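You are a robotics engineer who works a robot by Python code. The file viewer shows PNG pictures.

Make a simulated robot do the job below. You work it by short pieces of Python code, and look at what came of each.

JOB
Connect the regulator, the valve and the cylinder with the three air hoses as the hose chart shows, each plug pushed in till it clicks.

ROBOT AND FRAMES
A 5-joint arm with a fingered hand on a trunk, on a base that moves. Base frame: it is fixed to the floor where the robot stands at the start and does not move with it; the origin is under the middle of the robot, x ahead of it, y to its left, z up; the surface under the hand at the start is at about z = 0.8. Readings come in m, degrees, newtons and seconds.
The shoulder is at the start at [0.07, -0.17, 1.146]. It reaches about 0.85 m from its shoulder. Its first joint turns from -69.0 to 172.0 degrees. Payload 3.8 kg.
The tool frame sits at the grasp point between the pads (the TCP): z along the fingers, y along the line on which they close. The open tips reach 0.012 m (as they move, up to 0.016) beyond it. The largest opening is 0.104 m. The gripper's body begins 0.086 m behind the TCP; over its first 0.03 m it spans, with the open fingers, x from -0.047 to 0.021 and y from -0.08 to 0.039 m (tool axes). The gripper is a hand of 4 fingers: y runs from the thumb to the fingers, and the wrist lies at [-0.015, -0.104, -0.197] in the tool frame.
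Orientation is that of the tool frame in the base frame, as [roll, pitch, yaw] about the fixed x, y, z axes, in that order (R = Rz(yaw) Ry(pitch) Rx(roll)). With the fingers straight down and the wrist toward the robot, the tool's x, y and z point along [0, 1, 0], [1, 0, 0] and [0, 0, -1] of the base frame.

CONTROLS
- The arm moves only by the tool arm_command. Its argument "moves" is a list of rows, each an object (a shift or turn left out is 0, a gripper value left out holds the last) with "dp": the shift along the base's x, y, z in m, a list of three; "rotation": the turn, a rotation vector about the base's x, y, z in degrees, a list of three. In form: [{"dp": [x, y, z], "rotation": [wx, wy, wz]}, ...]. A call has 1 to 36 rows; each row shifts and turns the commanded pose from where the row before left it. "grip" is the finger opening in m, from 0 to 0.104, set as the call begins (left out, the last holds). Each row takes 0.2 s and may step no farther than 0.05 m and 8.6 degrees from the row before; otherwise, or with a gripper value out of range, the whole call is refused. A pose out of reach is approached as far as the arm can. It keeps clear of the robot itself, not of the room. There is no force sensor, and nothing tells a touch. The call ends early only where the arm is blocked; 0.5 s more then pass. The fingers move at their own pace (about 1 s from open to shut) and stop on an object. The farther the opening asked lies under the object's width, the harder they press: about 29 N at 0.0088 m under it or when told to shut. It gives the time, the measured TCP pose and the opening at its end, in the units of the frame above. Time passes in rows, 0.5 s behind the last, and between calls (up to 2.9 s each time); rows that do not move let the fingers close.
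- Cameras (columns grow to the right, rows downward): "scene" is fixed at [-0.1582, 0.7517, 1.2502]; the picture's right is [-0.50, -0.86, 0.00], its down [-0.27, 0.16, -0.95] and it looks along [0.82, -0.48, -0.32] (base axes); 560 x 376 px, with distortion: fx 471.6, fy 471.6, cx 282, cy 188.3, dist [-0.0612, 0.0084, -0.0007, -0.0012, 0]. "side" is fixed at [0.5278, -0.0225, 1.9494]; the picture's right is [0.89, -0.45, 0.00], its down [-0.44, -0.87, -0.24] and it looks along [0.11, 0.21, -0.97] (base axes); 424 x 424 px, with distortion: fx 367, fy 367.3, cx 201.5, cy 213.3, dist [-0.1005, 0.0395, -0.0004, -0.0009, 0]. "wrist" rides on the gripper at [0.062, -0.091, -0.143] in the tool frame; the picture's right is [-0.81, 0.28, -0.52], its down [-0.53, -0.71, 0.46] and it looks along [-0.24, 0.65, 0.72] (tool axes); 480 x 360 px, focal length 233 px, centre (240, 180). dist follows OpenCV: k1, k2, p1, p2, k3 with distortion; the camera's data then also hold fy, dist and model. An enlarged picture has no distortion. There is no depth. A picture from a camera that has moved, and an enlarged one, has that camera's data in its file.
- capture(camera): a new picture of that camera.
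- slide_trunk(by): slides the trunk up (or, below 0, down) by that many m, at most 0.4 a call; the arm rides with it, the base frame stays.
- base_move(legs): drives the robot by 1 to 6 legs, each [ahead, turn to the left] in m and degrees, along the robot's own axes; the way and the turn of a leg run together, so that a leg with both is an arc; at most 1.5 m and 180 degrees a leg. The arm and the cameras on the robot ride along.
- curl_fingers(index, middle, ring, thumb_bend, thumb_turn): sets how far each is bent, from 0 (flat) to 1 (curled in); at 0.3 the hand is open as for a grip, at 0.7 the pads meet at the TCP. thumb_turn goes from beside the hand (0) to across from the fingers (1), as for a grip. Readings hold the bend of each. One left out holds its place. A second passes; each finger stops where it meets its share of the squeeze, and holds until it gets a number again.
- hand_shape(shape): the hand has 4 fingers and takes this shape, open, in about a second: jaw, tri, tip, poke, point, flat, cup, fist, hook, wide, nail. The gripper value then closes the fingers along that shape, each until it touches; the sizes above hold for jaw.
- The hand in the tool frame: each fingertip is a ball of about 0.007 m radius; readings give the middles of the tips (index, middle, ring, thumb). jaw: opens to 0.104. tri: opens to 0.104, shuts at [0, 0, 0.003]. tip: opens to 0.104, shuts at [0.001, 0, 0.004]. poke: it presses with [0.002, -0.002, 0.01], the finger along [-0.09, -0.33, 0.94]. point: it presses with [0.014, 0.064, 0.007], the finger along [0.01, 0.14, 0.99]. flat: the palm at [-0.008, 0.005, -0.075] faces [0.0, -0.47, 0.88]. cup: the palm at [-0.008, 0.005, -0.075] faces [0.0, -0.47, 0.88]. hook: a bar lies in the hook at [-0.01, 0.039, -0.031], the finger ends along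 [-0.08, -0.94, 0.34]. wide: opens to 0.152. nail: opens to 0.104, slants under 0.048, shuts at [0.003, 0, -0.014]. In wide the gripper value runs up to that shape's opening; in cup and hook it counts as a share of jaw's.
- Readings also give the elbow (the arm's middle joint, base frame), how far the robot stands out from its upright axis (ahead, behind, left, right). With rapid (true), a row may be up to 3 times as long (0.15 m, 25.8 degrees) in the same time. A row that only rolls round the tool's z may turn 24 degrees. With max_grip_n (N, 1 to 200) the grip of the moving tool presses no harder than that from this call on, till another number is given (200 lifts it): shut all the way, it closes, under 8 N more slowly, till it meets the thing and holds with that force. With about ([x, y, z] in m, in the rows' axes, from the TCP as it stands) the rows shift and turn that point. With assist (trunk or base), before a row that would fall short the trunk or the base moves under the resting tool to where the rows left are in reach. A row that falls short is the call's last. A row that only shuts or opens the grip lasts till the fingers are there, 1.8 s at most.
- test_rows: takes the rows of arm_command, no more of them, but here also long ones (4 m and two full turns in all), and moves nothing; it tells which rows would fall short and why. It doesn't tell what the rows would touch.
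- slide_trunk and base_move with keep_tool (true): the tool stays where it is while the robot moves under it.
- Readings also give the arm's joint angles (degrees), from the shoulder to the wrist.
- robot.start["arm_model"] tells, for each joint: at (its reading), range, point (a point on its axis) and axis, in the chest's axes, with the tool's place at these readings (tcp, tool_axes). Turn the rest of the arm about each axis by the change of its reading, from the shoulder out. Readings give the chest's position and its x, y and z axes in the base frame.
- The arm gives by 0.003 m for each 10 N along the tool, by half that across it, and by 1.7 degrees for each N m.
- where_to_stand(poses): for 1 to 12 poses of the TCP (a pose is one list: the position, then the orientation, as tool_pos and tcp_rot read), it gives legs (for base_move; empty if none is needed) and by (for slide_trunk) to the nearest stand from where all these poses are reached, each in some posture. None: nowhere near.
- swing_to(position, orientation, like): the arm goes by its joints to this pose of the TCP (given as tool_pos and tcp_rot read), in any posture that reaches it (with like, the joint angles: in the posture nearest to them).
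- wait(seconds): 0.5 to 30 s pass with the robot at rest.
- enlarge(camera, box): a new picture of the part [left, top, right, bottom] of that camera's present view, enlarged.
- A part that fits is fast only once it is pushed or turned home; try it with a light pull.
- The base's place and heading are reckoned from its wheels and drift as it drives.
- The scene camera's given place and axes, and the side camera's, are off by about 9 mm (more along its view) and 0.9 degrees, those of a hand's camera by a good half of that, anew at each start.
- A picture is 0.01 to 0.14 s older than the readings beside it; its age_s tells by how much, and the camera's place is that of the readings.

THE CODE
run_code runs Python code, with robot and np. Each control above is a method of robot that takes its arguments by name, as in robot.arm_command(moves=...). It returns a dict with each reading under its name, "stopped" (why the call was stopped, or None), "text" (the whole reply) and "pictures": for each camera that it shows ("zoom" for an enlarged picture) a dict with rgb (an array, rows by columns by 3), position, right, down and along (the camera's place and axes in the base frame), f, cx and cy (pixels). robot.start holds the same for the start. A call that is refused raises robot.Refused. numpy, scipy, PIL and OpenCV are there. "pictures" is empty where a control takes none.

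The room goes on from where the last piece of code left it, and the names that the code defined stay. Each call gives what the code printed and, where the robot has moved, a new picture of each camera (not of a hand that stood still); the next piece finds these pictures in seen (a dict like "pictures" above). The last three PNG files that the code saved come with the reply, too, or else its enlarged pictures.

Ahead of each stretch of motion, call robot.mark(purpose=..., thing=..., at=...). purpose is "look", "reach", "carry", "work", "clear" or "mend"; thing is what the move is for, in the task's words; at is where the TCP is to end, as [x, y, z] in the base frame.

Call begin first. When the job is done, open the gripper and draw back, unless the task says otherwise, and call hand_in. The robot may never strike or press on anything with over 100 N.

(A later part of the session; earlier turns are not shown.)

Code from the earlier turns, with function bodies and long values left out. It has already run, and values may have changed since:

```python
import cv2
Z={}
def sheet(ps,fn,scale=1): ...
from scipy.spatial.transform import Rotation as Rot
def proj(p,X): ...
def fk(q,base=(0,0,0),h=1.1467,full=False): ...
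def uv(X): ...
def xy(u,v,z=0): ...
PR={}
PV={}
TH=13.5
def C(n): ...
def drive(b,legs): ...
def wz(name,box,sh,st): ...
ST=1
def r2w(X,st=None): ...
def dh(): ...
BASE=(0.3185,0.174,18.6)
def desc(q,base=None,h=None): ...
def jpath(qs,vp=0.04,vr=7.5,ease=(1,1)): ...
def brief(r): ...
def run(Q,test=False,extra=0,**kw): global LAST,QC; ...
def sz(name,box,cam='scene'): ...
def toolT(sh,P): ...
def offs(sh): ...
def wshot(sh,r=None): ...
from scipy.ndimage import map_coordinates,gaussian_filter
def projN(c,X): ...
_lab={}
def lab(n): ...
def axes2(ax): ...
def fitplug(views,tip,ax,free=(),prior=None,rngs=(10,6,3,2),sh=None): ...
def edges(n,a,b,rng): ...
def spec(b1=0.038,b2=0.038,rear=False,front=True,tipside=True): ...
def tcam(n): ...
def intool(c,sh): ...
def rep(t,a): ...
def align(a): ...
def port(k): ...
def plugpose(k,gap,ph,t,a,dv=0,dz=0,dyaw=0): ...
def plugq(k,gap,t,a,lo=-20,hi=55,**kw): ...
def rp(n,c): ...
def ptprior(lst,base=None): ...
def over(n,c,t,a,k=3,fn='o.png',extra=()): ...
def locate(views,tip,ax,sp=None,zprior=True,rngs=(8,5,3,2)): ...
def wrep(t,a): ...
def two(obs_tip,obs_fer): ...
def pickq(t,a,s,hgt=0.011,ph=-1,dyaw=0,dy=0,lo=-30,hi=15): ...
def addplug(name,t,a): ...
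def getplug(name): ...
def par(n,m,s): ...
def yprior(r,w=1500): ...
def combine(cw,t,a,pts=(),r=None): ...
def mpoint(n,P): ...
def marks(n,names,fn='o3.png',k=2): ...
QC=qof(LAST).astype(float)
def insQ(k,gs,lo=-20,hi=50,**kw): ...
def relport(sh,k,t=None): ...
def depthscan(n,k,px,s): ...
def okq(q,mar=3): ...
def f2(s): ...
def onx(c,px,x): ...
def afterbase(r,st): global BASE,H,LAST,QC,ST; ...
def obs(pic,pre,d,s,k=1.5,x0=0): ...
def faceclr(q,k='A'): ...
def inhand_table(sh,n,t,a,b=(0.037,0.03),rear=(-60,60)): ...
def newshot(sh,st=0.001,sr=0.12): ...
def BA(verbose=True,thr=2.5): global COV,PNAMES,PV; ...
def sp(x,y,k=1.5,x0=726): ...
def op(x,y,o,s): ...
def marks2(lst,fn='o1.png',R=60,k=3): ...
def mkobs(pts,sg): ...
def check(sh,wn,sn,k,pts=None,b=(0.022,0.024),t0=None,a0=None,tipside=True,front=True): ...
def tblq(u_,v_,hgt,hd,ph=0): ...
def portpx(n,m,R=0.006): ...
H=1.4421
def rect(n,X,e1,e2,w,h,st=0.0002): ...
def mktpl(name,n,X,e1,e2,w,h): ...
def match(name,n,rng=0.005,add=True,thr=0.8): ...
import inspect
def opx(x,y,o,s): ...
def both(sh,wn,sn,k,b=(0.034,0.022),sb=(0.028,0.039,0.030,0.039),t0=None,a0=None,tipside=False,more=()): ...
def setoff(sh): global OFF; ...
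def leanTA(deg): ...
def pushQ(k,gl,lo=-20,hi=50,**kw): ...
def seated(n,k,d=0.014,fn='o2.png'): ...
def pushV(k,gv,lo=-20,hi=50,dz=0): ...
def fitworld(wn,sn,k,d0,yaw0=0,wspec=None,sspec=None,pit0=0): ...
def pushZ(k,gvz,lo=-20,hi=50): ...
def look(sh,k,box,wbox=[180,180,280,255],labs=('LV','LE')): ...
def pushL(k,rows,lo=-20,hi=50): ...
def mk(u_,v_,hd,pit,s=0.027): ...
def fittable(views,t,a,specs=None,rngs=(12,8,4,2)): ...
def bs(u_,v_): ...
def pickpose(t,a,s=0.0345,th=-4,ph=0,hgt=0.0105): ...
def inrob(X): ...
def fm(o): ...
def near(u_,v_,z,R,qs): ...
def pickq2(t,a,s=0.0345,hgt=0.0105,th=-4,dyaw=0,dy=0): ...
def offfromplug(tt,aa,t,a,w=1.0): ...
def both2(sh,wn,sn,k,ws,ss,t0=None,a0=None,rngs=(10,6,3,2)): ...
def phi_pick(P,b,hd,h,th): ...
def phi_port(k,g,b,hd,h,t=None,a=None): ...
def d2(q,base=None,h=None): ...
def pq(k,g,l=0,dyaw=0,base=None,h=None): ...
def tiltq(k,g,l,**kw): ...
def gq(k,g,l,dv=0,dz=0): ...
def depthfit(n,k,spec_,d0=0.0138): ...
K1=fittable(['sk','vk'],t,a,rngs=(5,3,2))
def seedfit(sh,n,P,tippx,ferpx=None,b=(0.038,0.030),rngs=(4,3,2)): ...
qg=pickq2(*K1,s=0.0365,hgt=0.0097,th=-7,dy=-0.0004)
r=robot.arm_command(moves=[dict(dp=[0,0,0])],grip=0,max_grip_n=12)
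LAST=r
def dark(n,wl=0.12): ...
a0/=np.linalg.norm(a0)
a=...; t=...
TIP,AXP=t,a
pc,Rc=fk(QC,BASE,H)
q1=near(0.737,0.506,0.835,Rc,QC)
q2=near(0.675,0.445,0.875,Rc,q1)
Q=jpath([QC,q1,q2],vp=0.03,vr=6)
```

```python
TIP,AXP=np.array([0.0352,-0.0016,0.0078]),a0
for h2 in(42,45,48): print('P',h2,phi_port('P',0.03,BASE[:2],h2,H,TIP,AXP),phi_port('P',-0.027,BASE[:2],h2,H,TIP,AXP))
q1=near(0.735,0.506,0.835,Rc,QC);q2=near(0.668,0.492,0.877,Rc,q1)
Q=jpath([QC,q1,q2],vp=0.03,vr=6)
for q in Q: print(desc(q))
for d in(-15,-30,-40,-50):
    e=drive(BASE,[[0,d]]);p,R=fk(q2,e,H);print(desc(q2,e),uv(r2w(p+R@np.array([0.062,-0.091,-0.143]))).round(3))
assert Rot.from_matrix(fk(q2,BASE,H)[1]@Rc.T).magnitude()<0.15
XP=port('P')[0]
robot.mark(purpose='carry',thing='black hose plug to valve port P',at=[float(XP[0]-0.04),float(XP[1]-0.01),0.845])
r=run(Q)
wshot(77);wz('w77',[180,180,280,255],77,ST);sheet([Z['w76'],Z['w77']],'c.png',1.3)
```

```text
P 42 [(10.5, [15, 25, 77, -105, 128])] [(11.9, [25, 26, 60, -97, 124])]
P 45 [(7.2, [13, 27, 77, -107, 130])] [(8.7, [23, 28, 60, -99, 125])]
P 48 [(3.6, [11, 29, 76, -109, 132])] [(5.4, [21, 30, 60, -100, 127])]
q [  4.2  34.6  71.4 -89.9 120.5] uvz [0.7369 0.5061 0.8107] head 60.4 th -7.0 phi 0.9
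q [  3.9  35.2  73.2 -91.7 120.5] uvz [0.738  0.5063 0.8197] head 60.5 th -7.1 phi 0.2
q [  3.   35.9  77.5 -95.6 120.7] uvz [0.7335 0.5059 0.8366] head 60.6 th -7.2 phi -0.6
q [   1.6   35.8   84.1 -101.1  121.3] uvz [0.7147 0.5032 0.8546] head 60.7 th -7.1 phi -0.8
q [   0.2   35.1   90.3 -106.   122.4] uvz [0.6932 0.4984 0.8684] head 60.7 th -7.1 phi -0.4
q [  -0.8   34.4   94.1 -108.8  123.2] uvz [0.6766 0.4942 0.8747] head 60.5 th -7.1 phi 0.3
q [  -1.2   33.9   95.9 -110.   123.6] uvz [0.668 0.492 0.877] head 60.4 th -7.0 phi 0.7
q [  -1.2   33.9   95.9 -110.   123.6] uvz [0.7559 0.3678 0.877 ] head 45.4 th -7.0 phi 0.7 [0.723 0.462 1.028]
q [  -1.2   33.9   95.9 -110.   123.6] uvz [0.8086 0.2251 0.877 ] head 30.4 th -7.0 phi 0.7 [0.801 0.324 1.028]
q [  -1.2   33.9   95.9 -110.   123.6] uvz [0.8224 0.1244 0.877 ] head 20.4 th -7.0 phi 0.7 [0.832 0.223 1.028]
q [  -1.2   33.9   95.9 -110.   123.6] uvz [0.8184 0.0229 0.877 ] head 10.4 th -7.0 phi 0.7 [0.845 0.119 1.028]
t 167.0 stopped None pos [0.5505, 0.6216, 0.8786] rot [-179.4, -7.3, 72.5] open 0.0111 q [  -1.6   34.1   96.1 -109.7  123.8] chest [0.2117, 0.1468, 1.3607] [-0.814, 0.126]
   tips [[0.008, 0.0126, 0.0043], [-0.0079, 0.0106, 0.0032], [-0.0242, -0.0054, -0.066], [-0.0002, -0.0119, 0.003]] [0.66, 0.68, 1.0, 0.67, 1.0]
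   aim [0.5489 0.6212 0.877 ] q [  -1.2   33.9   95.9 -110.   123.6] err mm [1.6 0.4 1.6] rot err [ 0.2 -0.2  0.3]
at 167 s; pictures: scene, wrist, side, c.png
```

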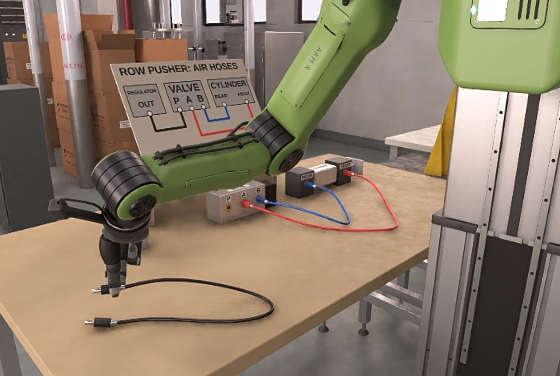

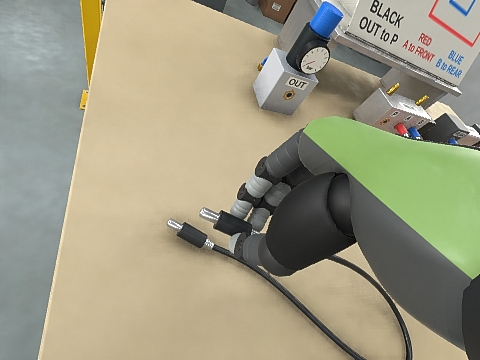

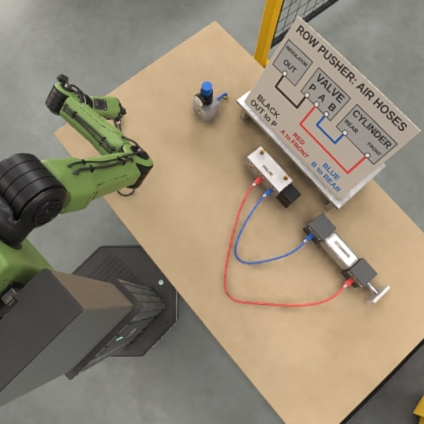

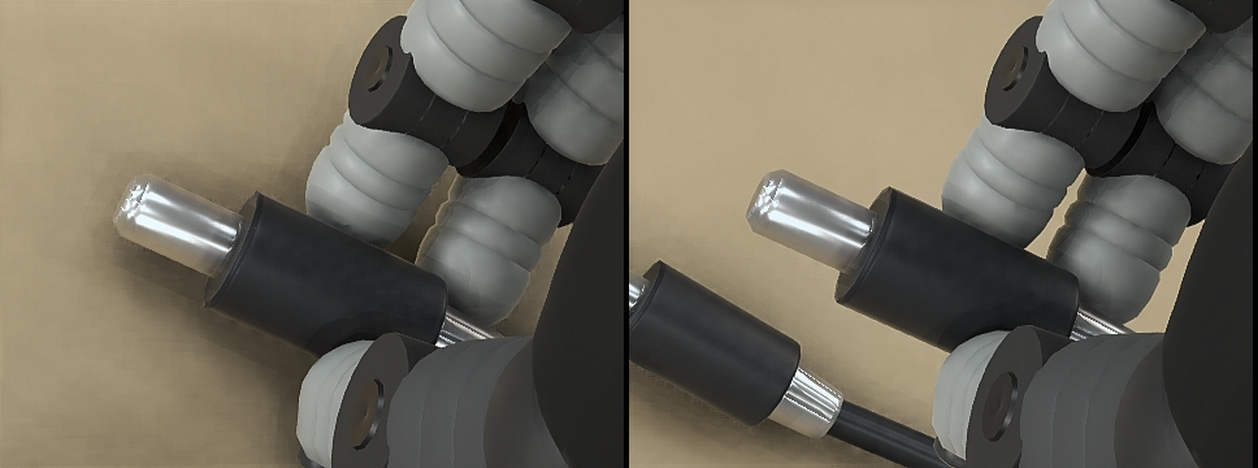

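```python
r=robot.base_move(legs=[[0,-49.5]]);afterbase(r,8);PR['st8_a']=(PR['st8_a'][0]-1.6,2.0)+tuple(PR['st8_a'][2:]);PV['st8_a']=PR['st8_a'][0];print(desc(QC))
wshot(78);wz('w78',[180,180,280,255],78,ST)
marks('W78',['val:P','val:tfl','val:tfr','val:tbl','val:tbr','fr:LV','fr:LE','cyl:R:tbl','cyl:R:bfl'],k=2)
```

```text
t 169.7 stopped None pos [0.7917, 0.2074, 0.8776] rot [-179.2, -7.3, 23.6] open 0.0111 q [  -1.4   34.    96.2 -109.9  123.8] chest [0.2118, 0.1468, 1.3607] [-0.814, 0.126]
   tips [[0.0087, 0.0133, 0.0039], [-0.0079, 0.0106, 0.0032], [-0.0242, -0.0054, -0.066], [-0.0002, -0.0119, 0.003]] [0.66, 0.68, 1.0, 0.67, 1.0]
[0.2091, 0.148, 59.0] [[0.5181, 0.8553, -0.0002], [-0.8553, 0.5181, 0.0001], [0.0002, 0.0001, 1.0]]
BASE (0.2118, 0.1468, 58.79451543518034) 1.3607 FK-read [ 0.3589 -0.8031  0.1397]
q [  -1.4   34.    96.2 -109.9  123.8] uvz [0.8192 0.0202 0.8777] head 10.2 th -7.4 phi 0.7
val:P [ 80.2 237.9]
val:tfl [ 29.2 251.7]
val:tfr [193.5 118.6]
val:tbl [-69.7 183.6]
val:tbr [141.8  80.3]
fr:LV [ 99.7 162.1]
fr:LE [130.4 140.6]
cyl:R:tbl [214.8  44.4]
cyl:R:bfl [229.6 113.5]
at 170 s; pictures: scene, wrist, side, o3.png
```

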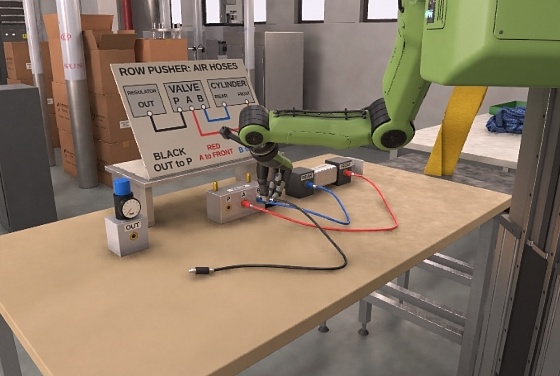

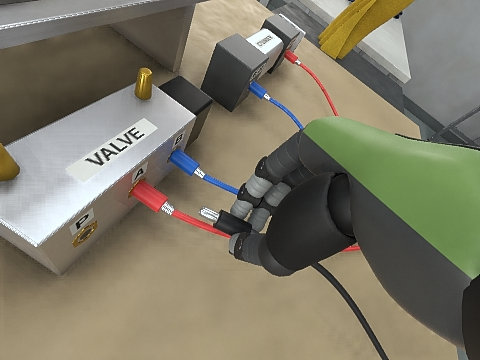

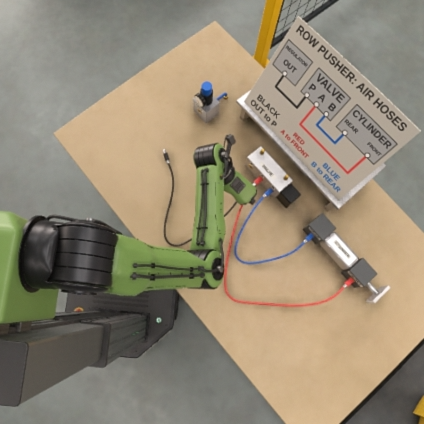

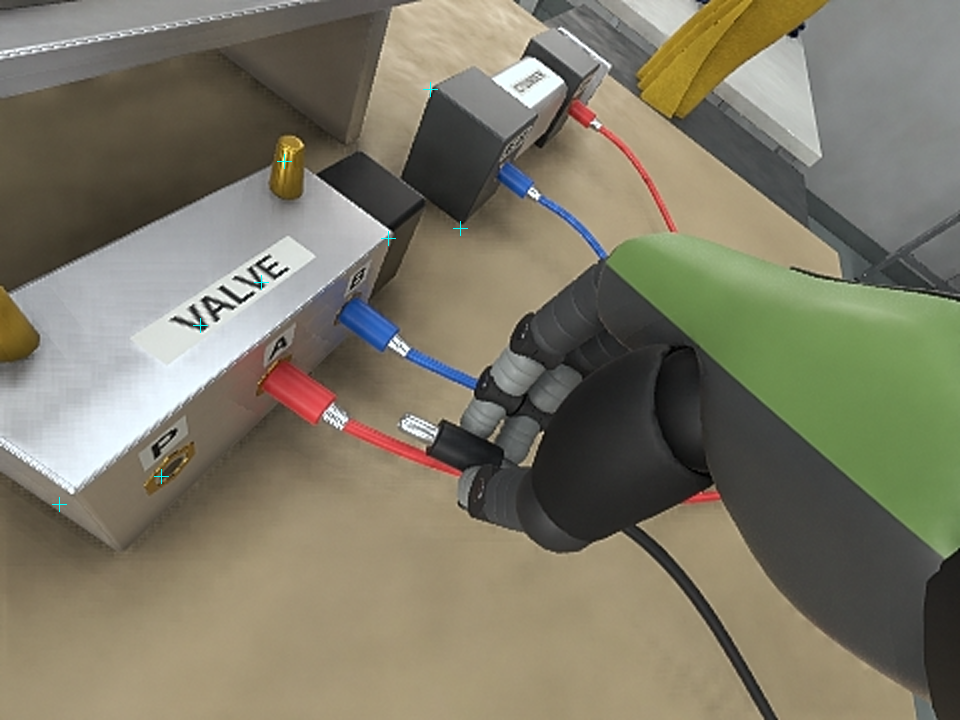

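```python
obs('W78','',{'val:tfl':(75,494),'val:tfr':(393,232),'val:bfl':(119,551),'cyl:R:tbl':(433,87),'cyl:R:bfl':(461,224)},0.8,k=2);BA()
match('LV','W78');match('LE','W78');BA();print([round(PV[f'st8_{k}'],4) for k in 'xya'],offs(78),uv(r2w(np.r_[BASE[:2],0])),BASE[2]+dh()-TH)
p=proj(C('sc_now'),r2w(fk(QC,BASE,H)[0]));sz('s78',[int(p[0]-24),int(p[1]-14),int(p[0]+21),int(p[1]+16)])
over('s78',intool(C('s78'),78),TIP,AXP,fn='o2.png');over('w78',tcam('w78'),TIP,AXP,k=2,fn='o1.png')
```

```text
cost 227.0 n 720
W78 LV score 0.98 off mm 0.3 0.3
W78 LE score 0.92 off mm 0.5 0.3
cost 229.1 n 724
[np.float64(-0.0003), np.float64(0.0077), np.float64(0.0241)] (array([-0.0005, -0.0008,  0.0001]), array([-0.0419,  0.1627,  0.072 ])) [0.2417 0.1009 0.    ] 45.31860905656072
overlay origin 67.33333333333333 79.0 scale 2.564102564102564
overlay origin 0.0 36.0 scale 2.0833333333333335
at 170 s; pictures: o2.png, o1.png
```

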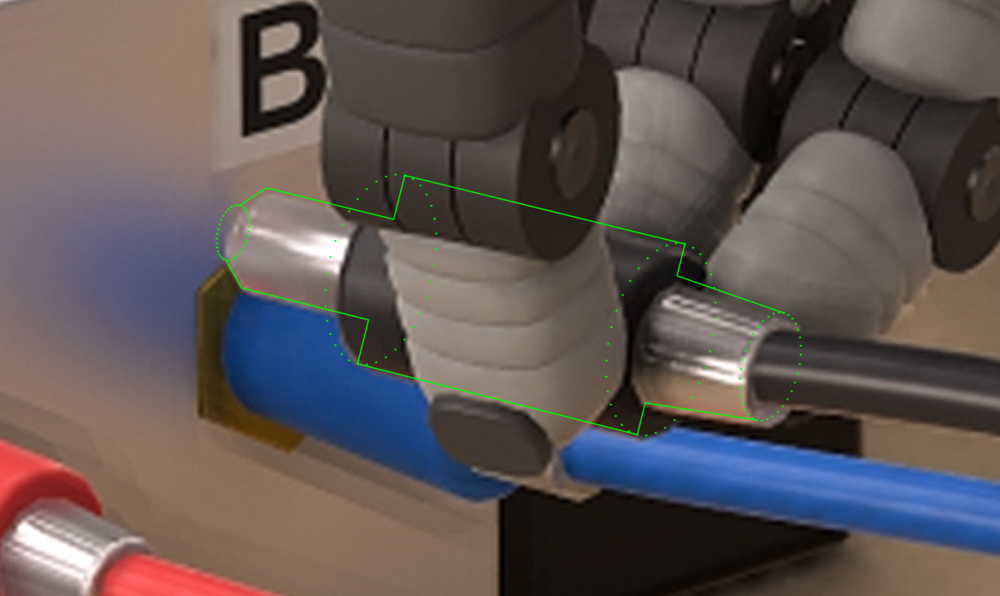

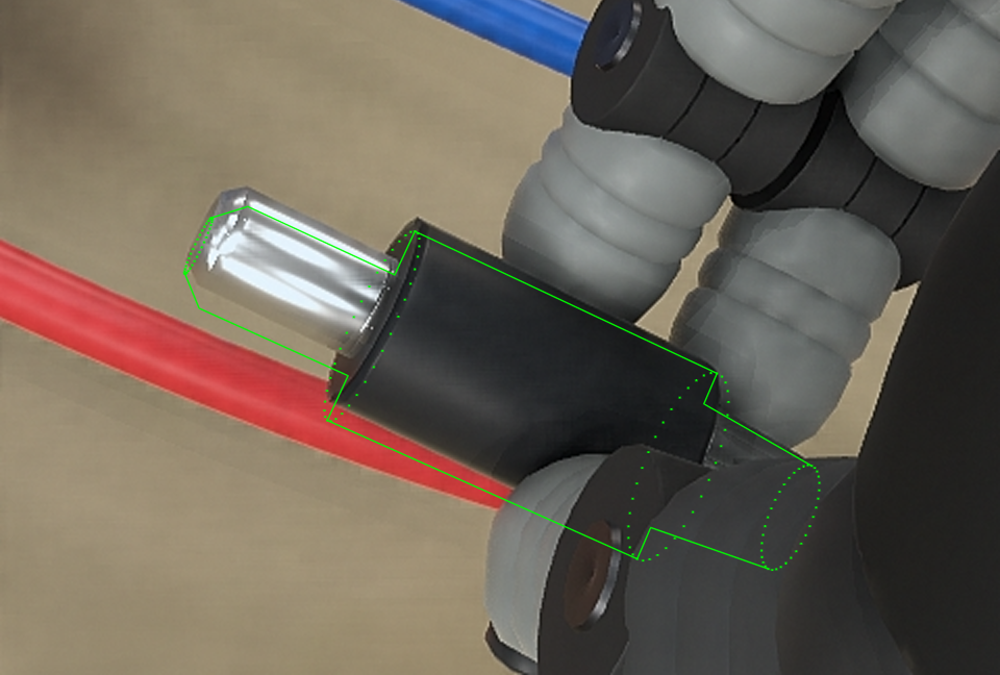

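```python
t0=np.array([0.0353,0.0,0.0079]);a0=np.array([0.994,-0.025,0.10]);a0/=np.linalg.norm(a0)
t,a=both2(78,'w78','s78','P',[('side','rb',1,0.0155,0.036,14),('side','rb',-1,0.0155,0.026,10),('side','rt',1,0.003,0.011,6),('side','rt',-1,0.003,0.011,6),('arc',3,95,120,4),('arc',5,50,70,4)],[('side','rt',1,0.003,0.008,6),('side','rt',-1,0.003,0.010,6),('side','rb',1,0.034,0.039,5),('side','rb',-1,0.035,0.039,4)],t0,a0,rngs=(3,2,2))
TIP,AXP=t,a;OFF=np.array([0,-0.0003,0.0003])
qa=plugq('P',0.045,TIP,AXP,dv=-0.008,dz=0.016,dyaw=3);qb=plugq('P',0.006,TIP,AXP)
Q=jpath([QC,qa,qb],vp=0.03,vr=6)
for q in Q: print(desc(q))
```

```text
median res px 0.22
tip in tool mm [35.26  0.83  9.2 ] axis [ 0.9933 -0.0156  0.1143] yaw -0.9 pitch(z) 6.6 at x=0: [0.   1.39 5.15]
tip rel. port (in, left, up) mm [-54.2 -48.7  33.1] axis yaw 11.3 pitch 0.7
overlay origin 0.0 82.33333333333333 scale 2.1802325581395348
q [  -1.4   34.    96.2 -109.9  123.8] uvz [0.8199 0.0238 0.8777] head 10.1 th -7.4 phi 0.7
q [  -0.4   33.1   95.5 -110.   124.6] uvz [0.8197 0.0315 0.8753] head 8.9 th -7.5 phi 1.7
q [   1.8   31.2   93.4 -110.1  126.2] uvz [0.8199 0.0467 0.8698] head 6.2 th -7.6 phi 3.7
q [   6.1   28.7   88.3 -110.2  128. ] uvz [0.8254 0.0666 0.8616] head 2.0 th -6.7 phi 5.7
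q [  11.    28.1   80.8 -108.   128.1] uvz [0.8455 0.075  0.8552] head -0.6 th -6.1 phi 6.6
q [  13.6   27.9   75.8 -105.1  128. ] uvz [0.86   0.0778 0.8485] head -1.5 th -6.3 phi 7.3
q [  14.9   27.9   73.2 -103.5  127.8] uvz [0.8672 0.0783 0.8449] head -1.9 th -6.4 phi 7.7
at 170 s; pictures: fit.png, o2.png
```

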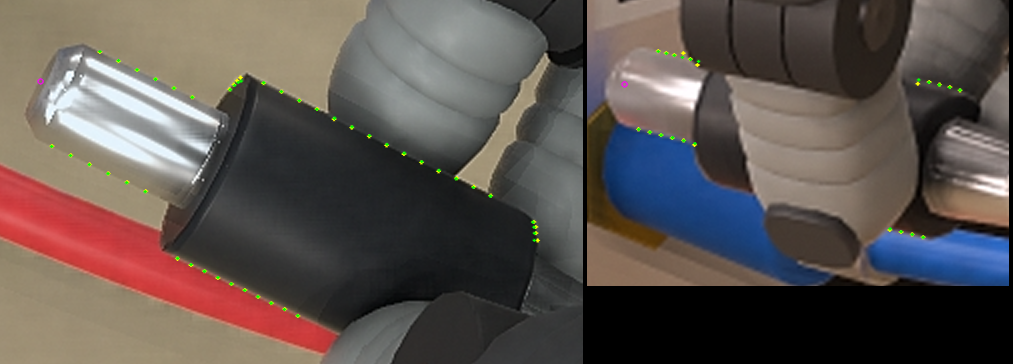

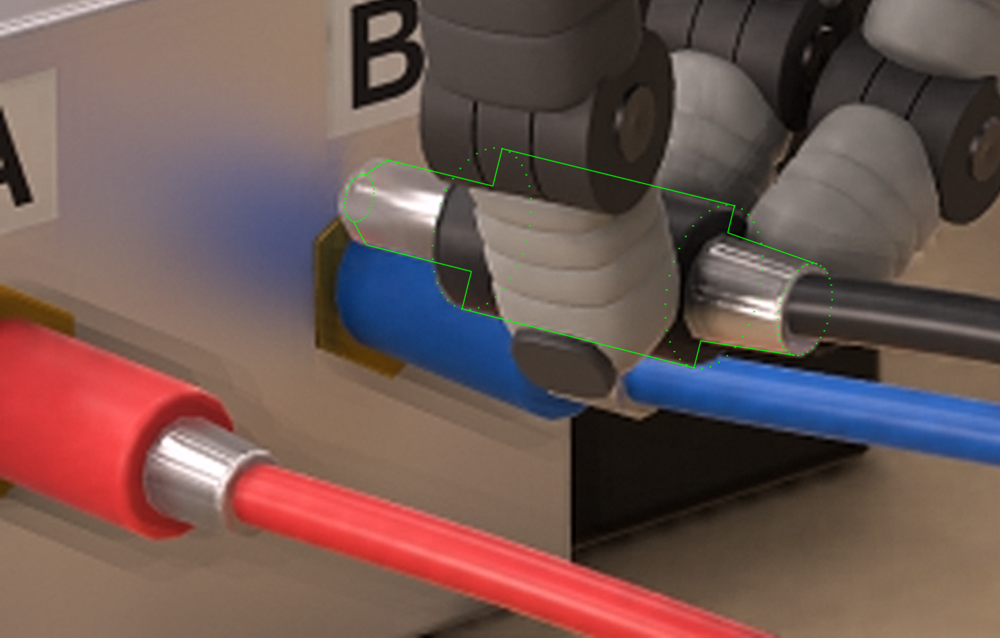

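```python
robot.mark(purpose='carry',thing='black hose plug to valve port P',at=[float(v) for v in r2w(fk(qb,BASE,H)[0])])
r=run(Q)
p=proj(C('sc_now'),port('P')[0]);SBP=[int(p[0]-14),int(p[1]-14),int(p[0]+31),int(p[1]+16)]
look(79,'P',SBP)
over('s79',intool(C('s79'),79),TIP,AXP,fn='o2.png',extra=[toolT(79,PV)[1].T@(port('P')[0]-toolT(79,PV)[0])]);over('w79',tcam('w79'),TIP,AXP,k=2,fn='o1.png')
```

```text
t 171.4 stopped None pos [0.8255, 0.2718, 0.8462] rot [-172.4, -6.3, 11.5] open 0.0094 q [  15.    27.9   72.8 -103.6  127.8] chest [0.2118, 0.1464, 1.3607] [-0.814, 0.126]
   tips [[0.0087, 0.0133, 0.0039], [-0.0089, 0.0112, 0.0028], [-0.0255, -0.0039, -0.0665], [0.0002, -0.0108, 0.0025]] [0.66, 0.67, 1.0, 0.67, 1.0]
   aim [0.8253 0.2706 0.8449] q [  14.9   27.9   73.2 -103.5  127.8] err mm [0.2 1.2 1.3] rot err [-0.1  0.1 -0.1]
W79 LV score 0.92 off mm 2.5 -0.4
W79 LE score 0.93 off mm 2.8 -0.2
cost 232.0 n 728
(array([ 0.0005, -0.0004, -0.0001]), array([-0.1366,  0.1558, -0.1438])) [-5.8  0.6 -0.6]
overlay origin 93.33333333333333 91.0 scale 2.849002849002849
overlay origin 0.0 28.0 scale 2.0833333333333335
at 171 s; pictures: scene, wrist, side, o2.png, o1.png
```

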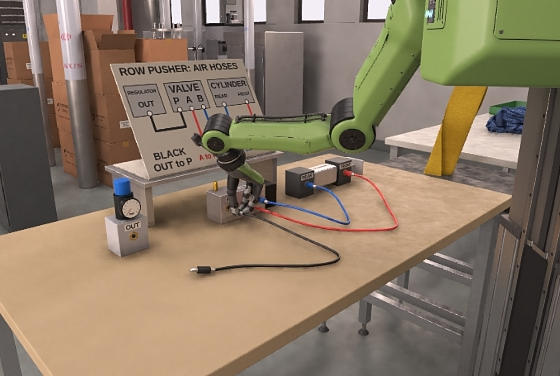

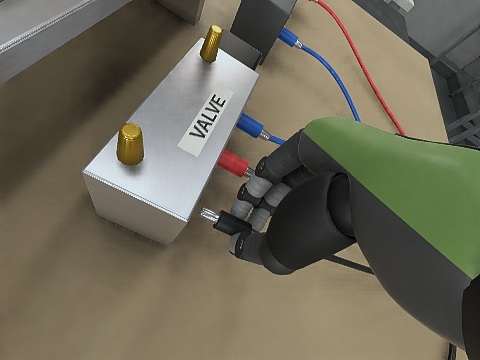

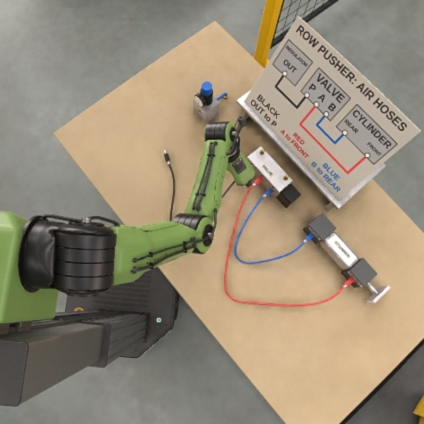

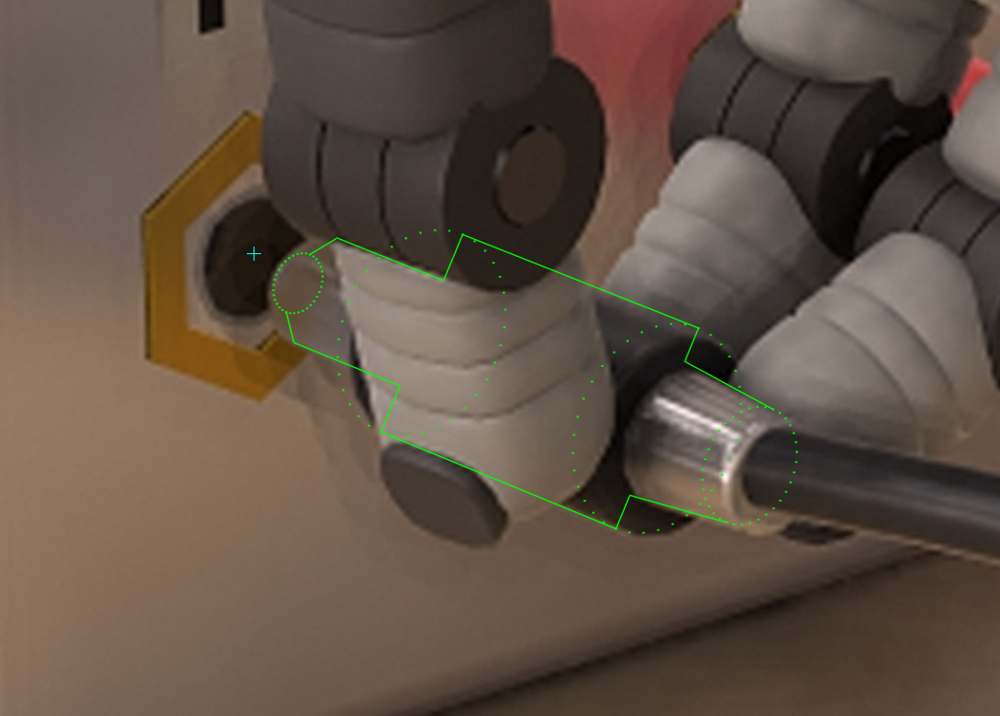

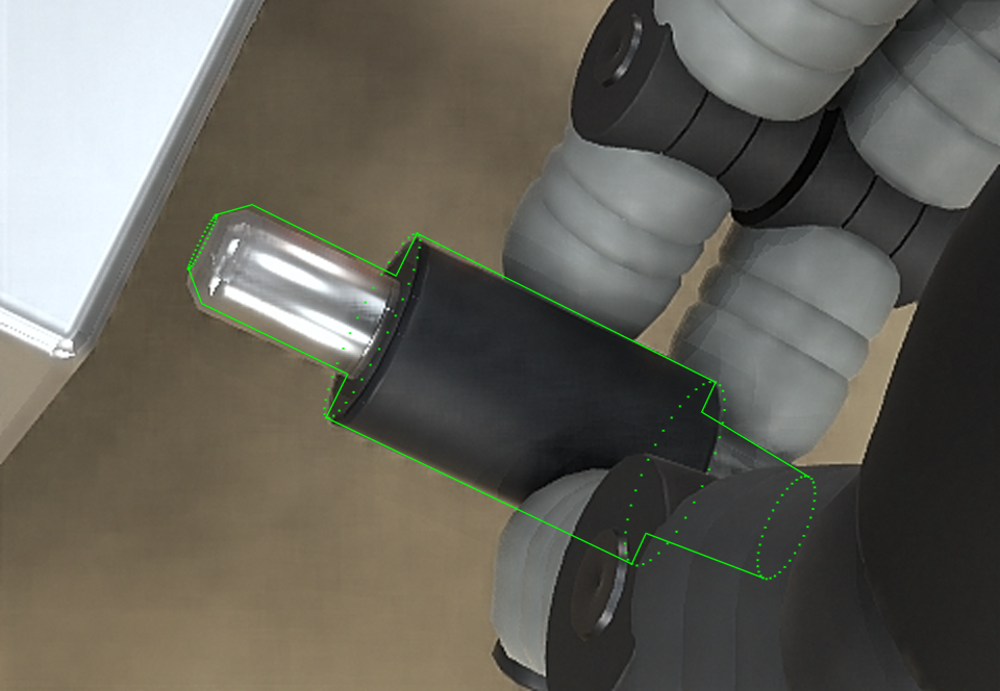

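```python
WK=[('side','rb',1,0.0155,0.036,14),('side','rb',-1,0.0155,0.026,10),('side','rt',1,0.003,0.011,6),('side','rt',-1,0.003,0.011,6),('arc',3,95,120,4),('arc',5,50,70,4)]
SK=[('side','rt',1,0.002,0.004,3),('side','rt',-1,0.003,0.008,6),('side','rb',1,0.032,0.039,5),('side','rb',-1,0.036,0.039,4)]
t0=TIP+np.array([0,-0.0007,-0.0004]);a0=AXP+np.array([0,-0.03,-0.02]);a0/=np.linalg.norm(a0)
t,a=both2(79,'w79','s79','P',WK,SK,t0,a0,rngs=(3,2,2))
```

```text
median res px 0.44
tip in tool mm [35.15  0.27  9.21] axis [ 0.9929 -0.0357  0.1134] yaw -2.1 pitch(z) 6.5 at x=0: [0.   1.54 5.19]
tip rel. port (in, left, up) mm [-5.9  1.1 -0.5] axis yaw 1.1 pitch 0.0
overlay origin 93.33333333333333 91.0 scale 2.8328611898016995
at 171 s; pictures: fit.png, o2.png
```

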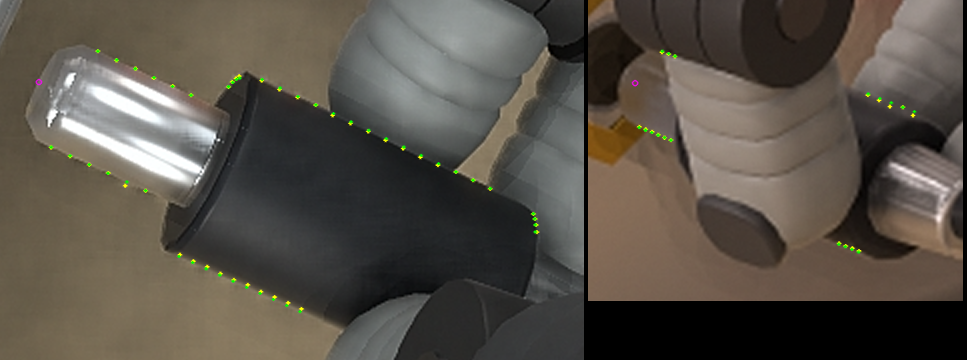

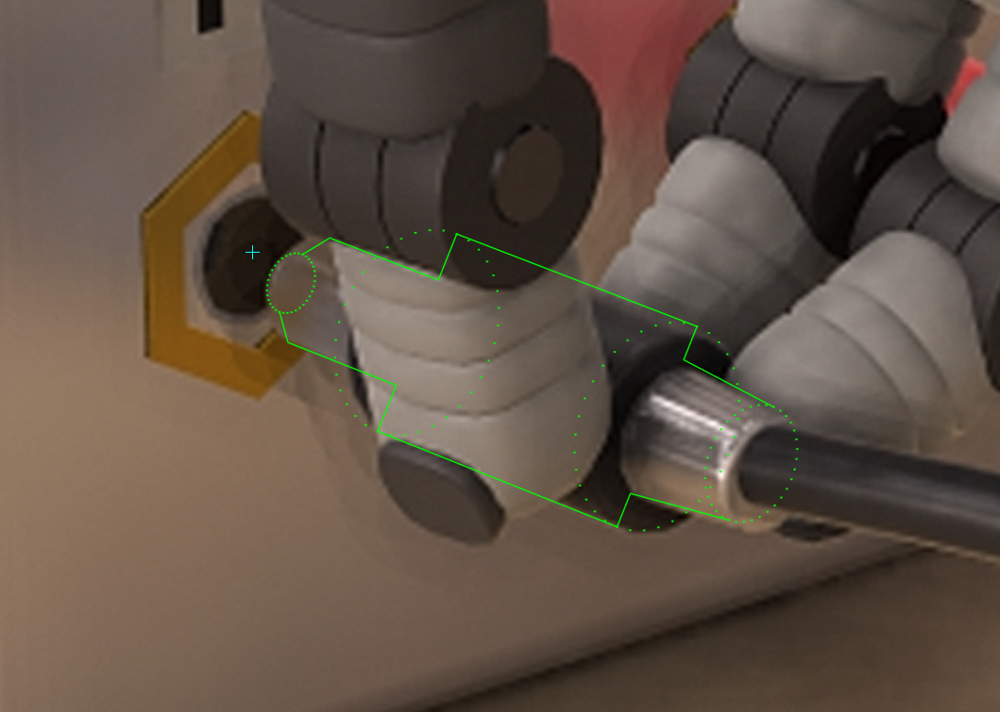

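```python
TIP=t;AXP=a+np.array([0,-0.012,-0.008]);AXP/=np.linalg.norm(AXP);setoff(79);OFF=OFF+xy(-0.0003,-0.0003,0)
Q=insQ('P',[0.004,0.002,0.0005,-0.0012,-0.003])
for q in Q: print(desc(q))
robot.mark(purpose='work',thing='black hose plug into valve port P',at=[float(v) for v in r2w(fk(plugq('P',-0.014,TIP,AXP),BASE,H)[0])])
r=run(Q)
look(80,'P',SBP)
WK2=[('side','rb',1,0.0165,0.036,14),('side','rb',-1,0.0165,0.026,10),('arc',5,50,70,4)]
t,a=both2(80,'w80','s80','P',WK2,SK[2:],rngs=(3,2,2));over('w80',tcam('w80'),TIP,AXP,k=2,fn='o1.png')
```

```text
OFF mm [ 0.5 -0.5 -0.2]
q [  14.9   27.9   73.2 -103.5  127.8] uvz [0.867  0.0793 0.8449] head -1.8 th -6.4 phi 7.7
q [  16.4   27.8   71.  -104.3  128.5] uvz [0.8692 0.0794 0.8459] head -3.6 th -5.7 phi 7.3
q [  16.8   27.8   70.5 -104.   128.3] uvz [0.8712 0.0794 0.8459] head -3.6 th -5.7 phi 7.4
q [  17.    27.9   70.1 -103.8  128.2] uvz [0.8727 0.0794 0.8459] head -3.6 th -5.7 phi 7.4
q [  17.3   27.9   69.6 -103.6  128.1] uvz [0.8744 0.0794 0.8459] head -3.6 th -5.7 phi 7.5
q [  17.6   28.    69.1 -103.3  127.9] uvz [0.8762 0.0794 0.8459] head -3.6 th -5.7 phi 7.5
t 172.8 stopped None pos [0.8335, 0.2721, 0.8463] rot [-172.6, -5.8, 10.0] open 0.0094 q [  17.3   28.1   69.3 -103.2  127.9] chest [0.2118, 0.1466, 1.3607] [-0.814, 0.126]
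   tips [[0.0087, 0.0133, 0.0039], [-0.0089, 0.0112, 0.0028], [-0.0255, -0.0039, -0.0665], [0.0002, -0.0108, 0.0025]] [0.66, 0.67, 1.0, 0.67, 1.0]
   aim [0.8343 0.2729 0.8459] q [  17.6   28.    69.1 -103.3  127.9] err mm [-0.8 -0.8  0.4] rot err [-0.1 -0.2  0.2]
W80 LV score 0.96 off mm 0.3 -1.1
W80 LE score 0.93 off mm 0.3 -1.0
cost 232.9 n 732
(array([-0.0002, -0.0009, -0.0001]), array([-0.0334, -0.0627,  0.2136])) [2.  0.  0.2]
median res px 0.42
tip in tool mm [33.42  3.65 14.58] axis [0.9662 0.0516 0.2525] yaw 3.1 pitch(z) 14.6 at x=0: [0.   1.87 5.85]
tip rel. port (in, left, up) mm [ 0.7 -2.5 -5.7] axis yaw -4.3 pitch -9.2
overlay origin 94.0 92.0 scale 3.089598352214212
overlay origin 0.0 31.5 scale 2.0833333333333335
at 173 s; pictures: scene, wrist, side, fit.png, o2.png, o1.png
```

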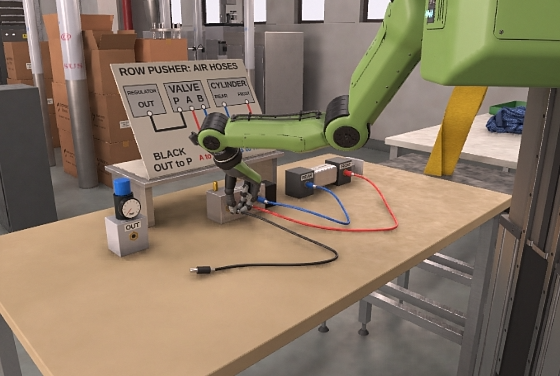

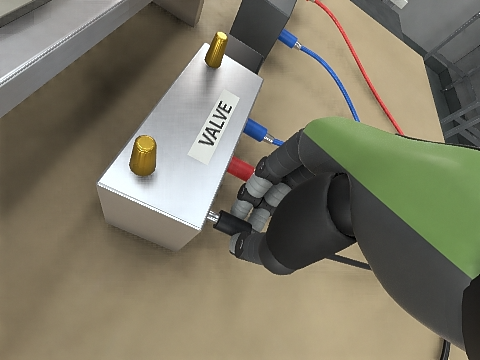

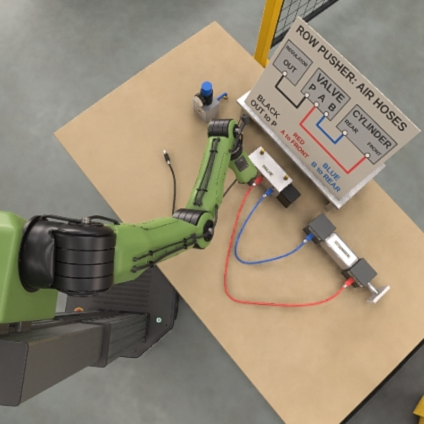

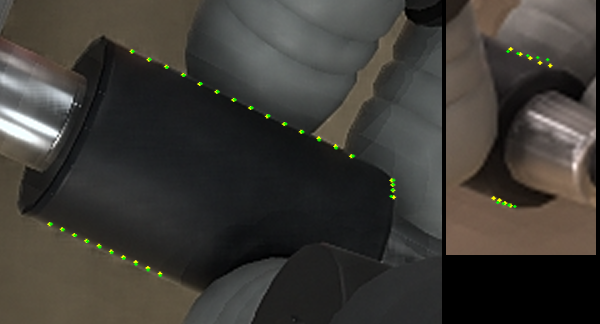

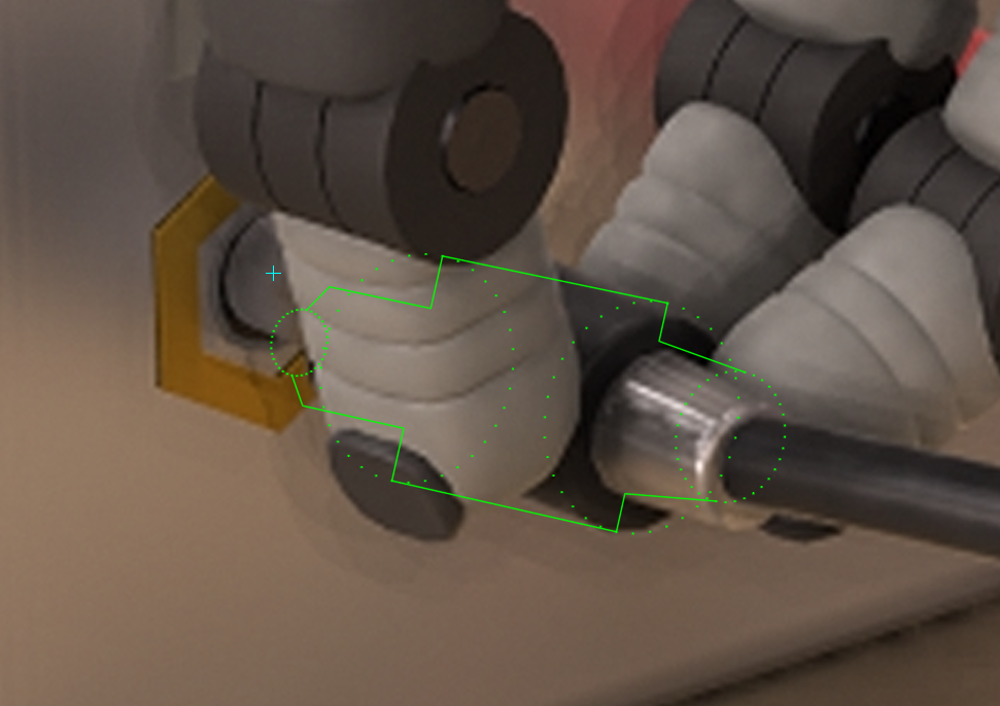

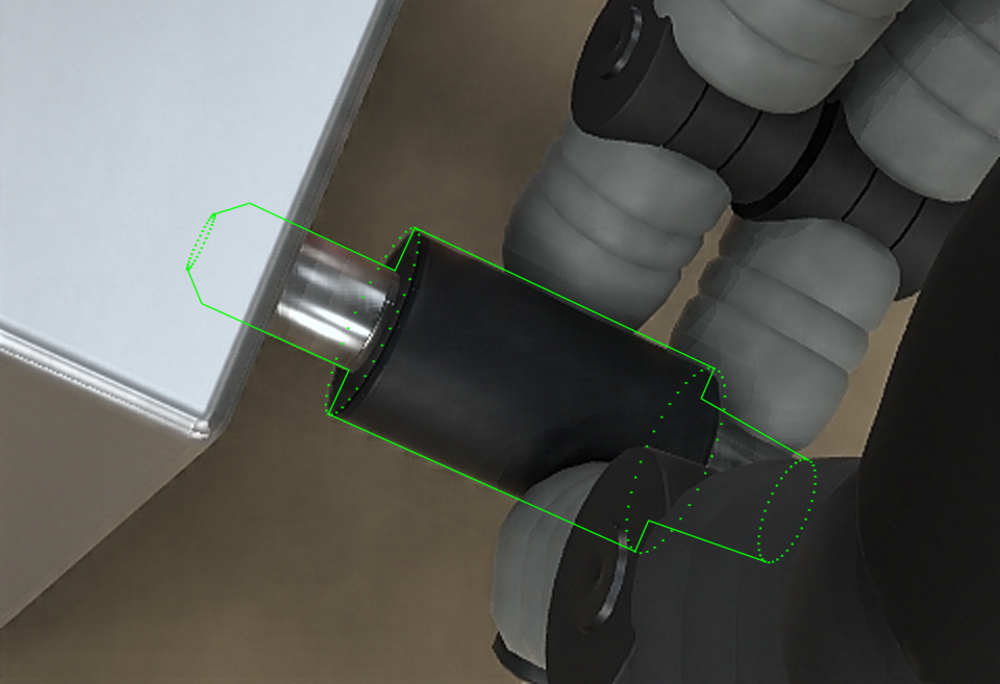

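```python
OFF=np.array([0.0,-0.0008,-0.0001])
r=run([QC]+[gq('P',g,0) for g in(-0.0055,-0.008)])
Q=[QC]+[gq('P',g,l,dv=v,dz=z) for g,l,v,z in[(-0.0105,0,0.0004,0.0002),(-0.013,0,0.0009,0.0004),(-0.0155,0,0.0014,0.0006),(-0.018,0,0.0019,0.0008),(-0.020,0,0.0023,0.0009)]]
r=run(Q,grip=0,max_grip_n=19)
look(81,'P',SBP);seated('s81','P');seated('w81','P',fn='o1.png')
```

```text
t 173.7 stopped None pos [0.837, 0.273, 0.8465] rot [-172.5, -5.4, 9.8] open 0.0094 q [  18.4   28.1   67.6 -102.6  127.4] chest [0.211, 0.1461, 1.3607] [-0.814, 0.126]
   tips [[0.0087, 0.0133, 0.0039], [-0.0089, 0.0112, 0.0028], [-0.0255, -0.0039, -0.0665], [-0.0011, -0.0112, 0.0029]] [0.66, 0.67, 1.0, 0.67, 1.0]
   aim [0.8399 0.274  0.8457] q [  18.6   28.1   67.4 -102.5  127.5] err mm [-2.9 -1.   0.8] rot err [-0.2  0.2  0. ]
t 175.1 stopped None pos [0.8456, 0.2766, 0.8454] rot [-172.2, -5.1, 9.7] open 0.007 q [  20.6   28.3   64.2 -101.4  126.5] chest [0.21, 0.1459, 1.3616] [-0.814, 0.126]
   tips [[0.0087, 0.0133, 0.0039], [-0.0078, 0.0111, 0.0047], [-0.0255, -0.0039, -0.0665], [-0.0003, -0.0098, 0.0033]] [0.65, 0.67, 1.0, 0.68, 1.0]
   aim [0.851  0.2789 0.8467] q [  21.    28.3   63.9 -100.7  126.5] err mm [-5.4 -2.3 -1.3] rot err [-0.5  0.4 -0. ]
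W81 LV score 0.97 off mm -0.4 0.9
W81 LE score 0.93 off mm -0.2 1.0
cost 233.8 n 736
(array([-0.0046, -0.0027,  0.0008]), array([-0.5417,  0.5126, -0.0603])) [15.2  1.1  1.4]
overlay origin 51.666666666666664 75.33333333333333 scale 3.0303030303030303
overlay origin 0.0 32.333333333333336 scale 2.083333333333333
at 175 s; pictures: scene, wrist, side, o2.png, o1.png
```

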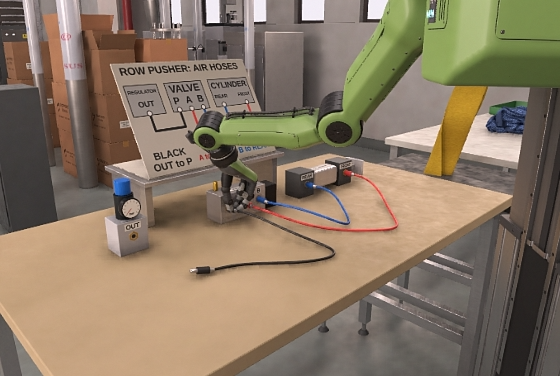

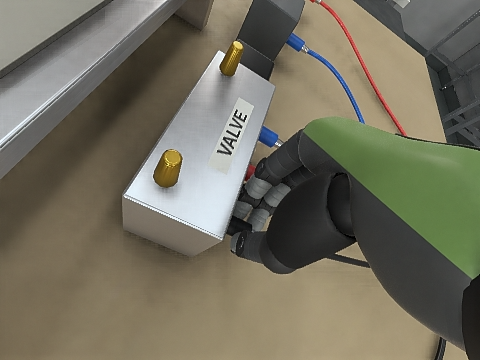

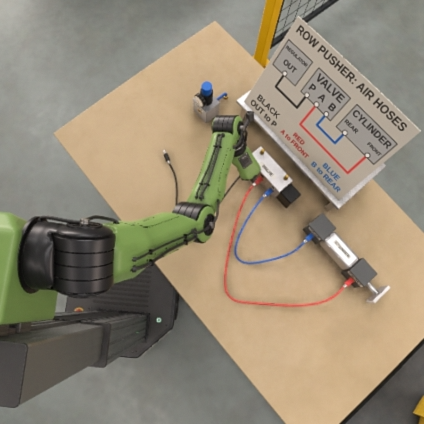

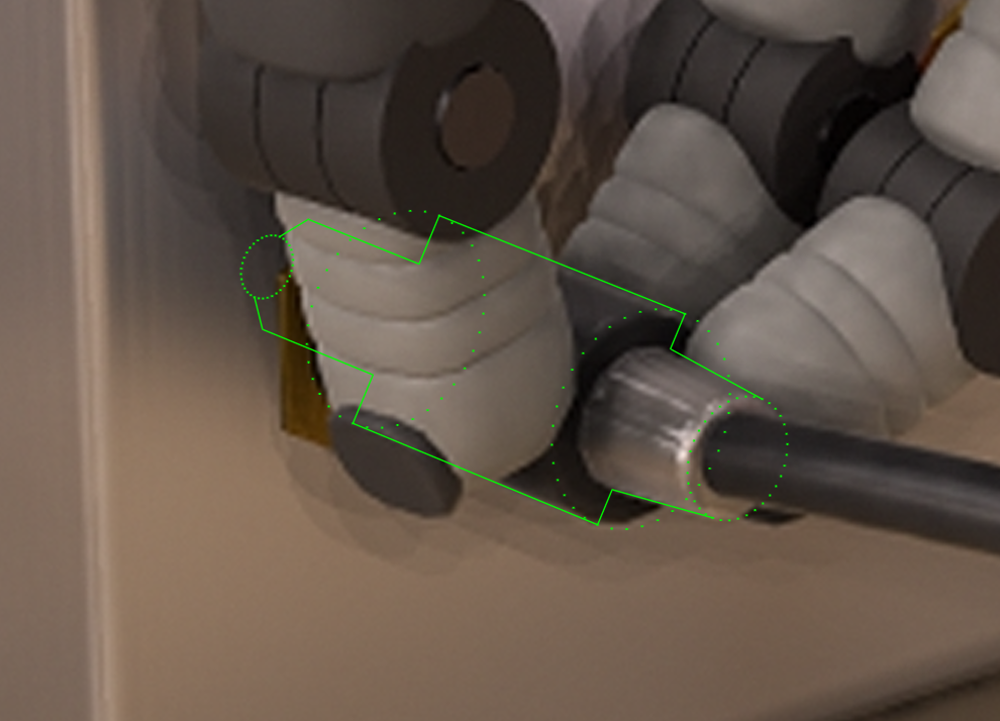

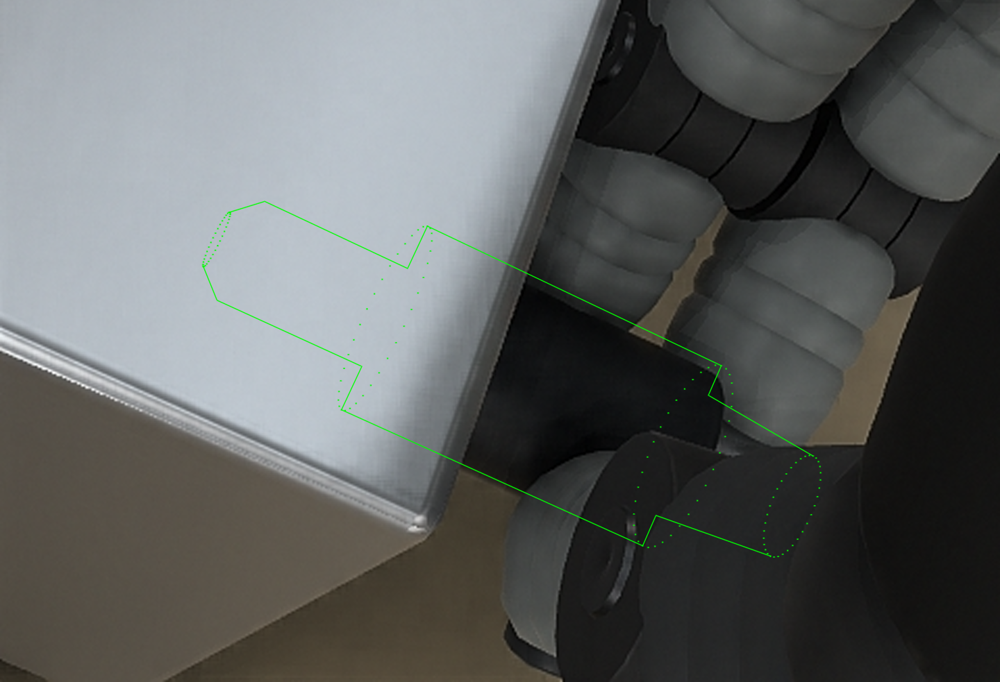

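```python
r=run([QC]+[gq('P',g,0,dv=v,dz=z) for g,v,z in[(-0.0215,0.0023,0.0007),(-0.023,0.0024,0.0006)]])
look(82,'P',SBP);seated('s82','P',fn='o1.png')
Q=[QC]+[gq('P',g,0,dv=v,dz=z) for g,v,z in[(-0.019,0.0014,0.0004),(-0.015,0.0004,0.0),(-0.0115,-0.0004,-0.0003),(-0.0085,-0.001,-0.0005)]]
r=run(Q,grip=0,max_grip_n=15)
look(83,'P',SBP);seated('s83','P')
sz('sk2',[180,254,225,284]);sz('vk2',[145,138,190,183],'side');sheet([Z['sk2'],Z['vk2']],'c.png')
```

```text
t 175.7 stopped None pos [0.8461, 0.2766, 0.8452] rot [-172.2, -4.9, 9.6] open 0.0071 q [  21.1   28.2   63.  -101.   126.2] chest [0.2082, 0.1445, 1.3608] [-0.814, 0.126]
   tips [[0.0087, 0.0133, 0.0039], [-0.0078, 0.0111, 0.0047], [-0.0255, -0.0039, -0.0665], [-0.0003, -0.0098, 0.0033]] [0.65, 0.67, 1.0, 0.68, 1.0]
   aim [0.8537 0.2798 0.8464] q [  21.5   28.4   63.  -100.2  126.3] err mm [-7.6 -3.2 -1.2] rot err [-0.7  0.6 -0.1]
W82 LV score 0.97 off mm 0.3 -0.4
W82 LE score 0.92 off mm 0.3 -0.3
cost 234.1 n 740
(array([-0.0067, -0.0044, -0.0002]), array([-0.6086,  0.7172, -0.0588])) [15.4  0.2 -0. ]
overlay origin 51.666666666666664 75.33333333333333 scale 3.0303030303030303
t 176.8 stopped None pos [0.8442, 0.2753, 0.846] rot [-172.4, -5.8, 9.7] open 0.0063 q [  18.9   28.4   66.8 -102.   127.5] chest [0.213, 0.1465, 1.3621] [-0.814, 0.126]
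   tips [[0.0098, 0.0117, 0.004], [-0.0077, 0.0107, 0.0041], [-0.0255, -0.0039, -0.0665], [0.0003, -0.0112, 0.0032]] [0.65, 0.67, 1.0, 0.68, 1.0]
   aim [0.8404 0.2732 0.8452] q [  18.6   28.2   67.2 -102.3  127.5] err mm [3.8 2.1 0.8] rot err [ 0.  -0.1 -0. ]
W83 LV score 0.97 off mm 0.9 -0.1
W83 LE score 0.92 off mm 1.1 -0.0
cost 234.8 n 744
(array([0.0046, 0.0015, 0.001 ]), array([ 0.0396, -0.232 ,  0.0483])) [13.5  0.2  0.8]
overlay origin 51.666666666666664 75.33333333333333 scale 3.0303030303030303
at 177 s; pictures: scene, wrist, side, o1.png, o2.png, c.png
```

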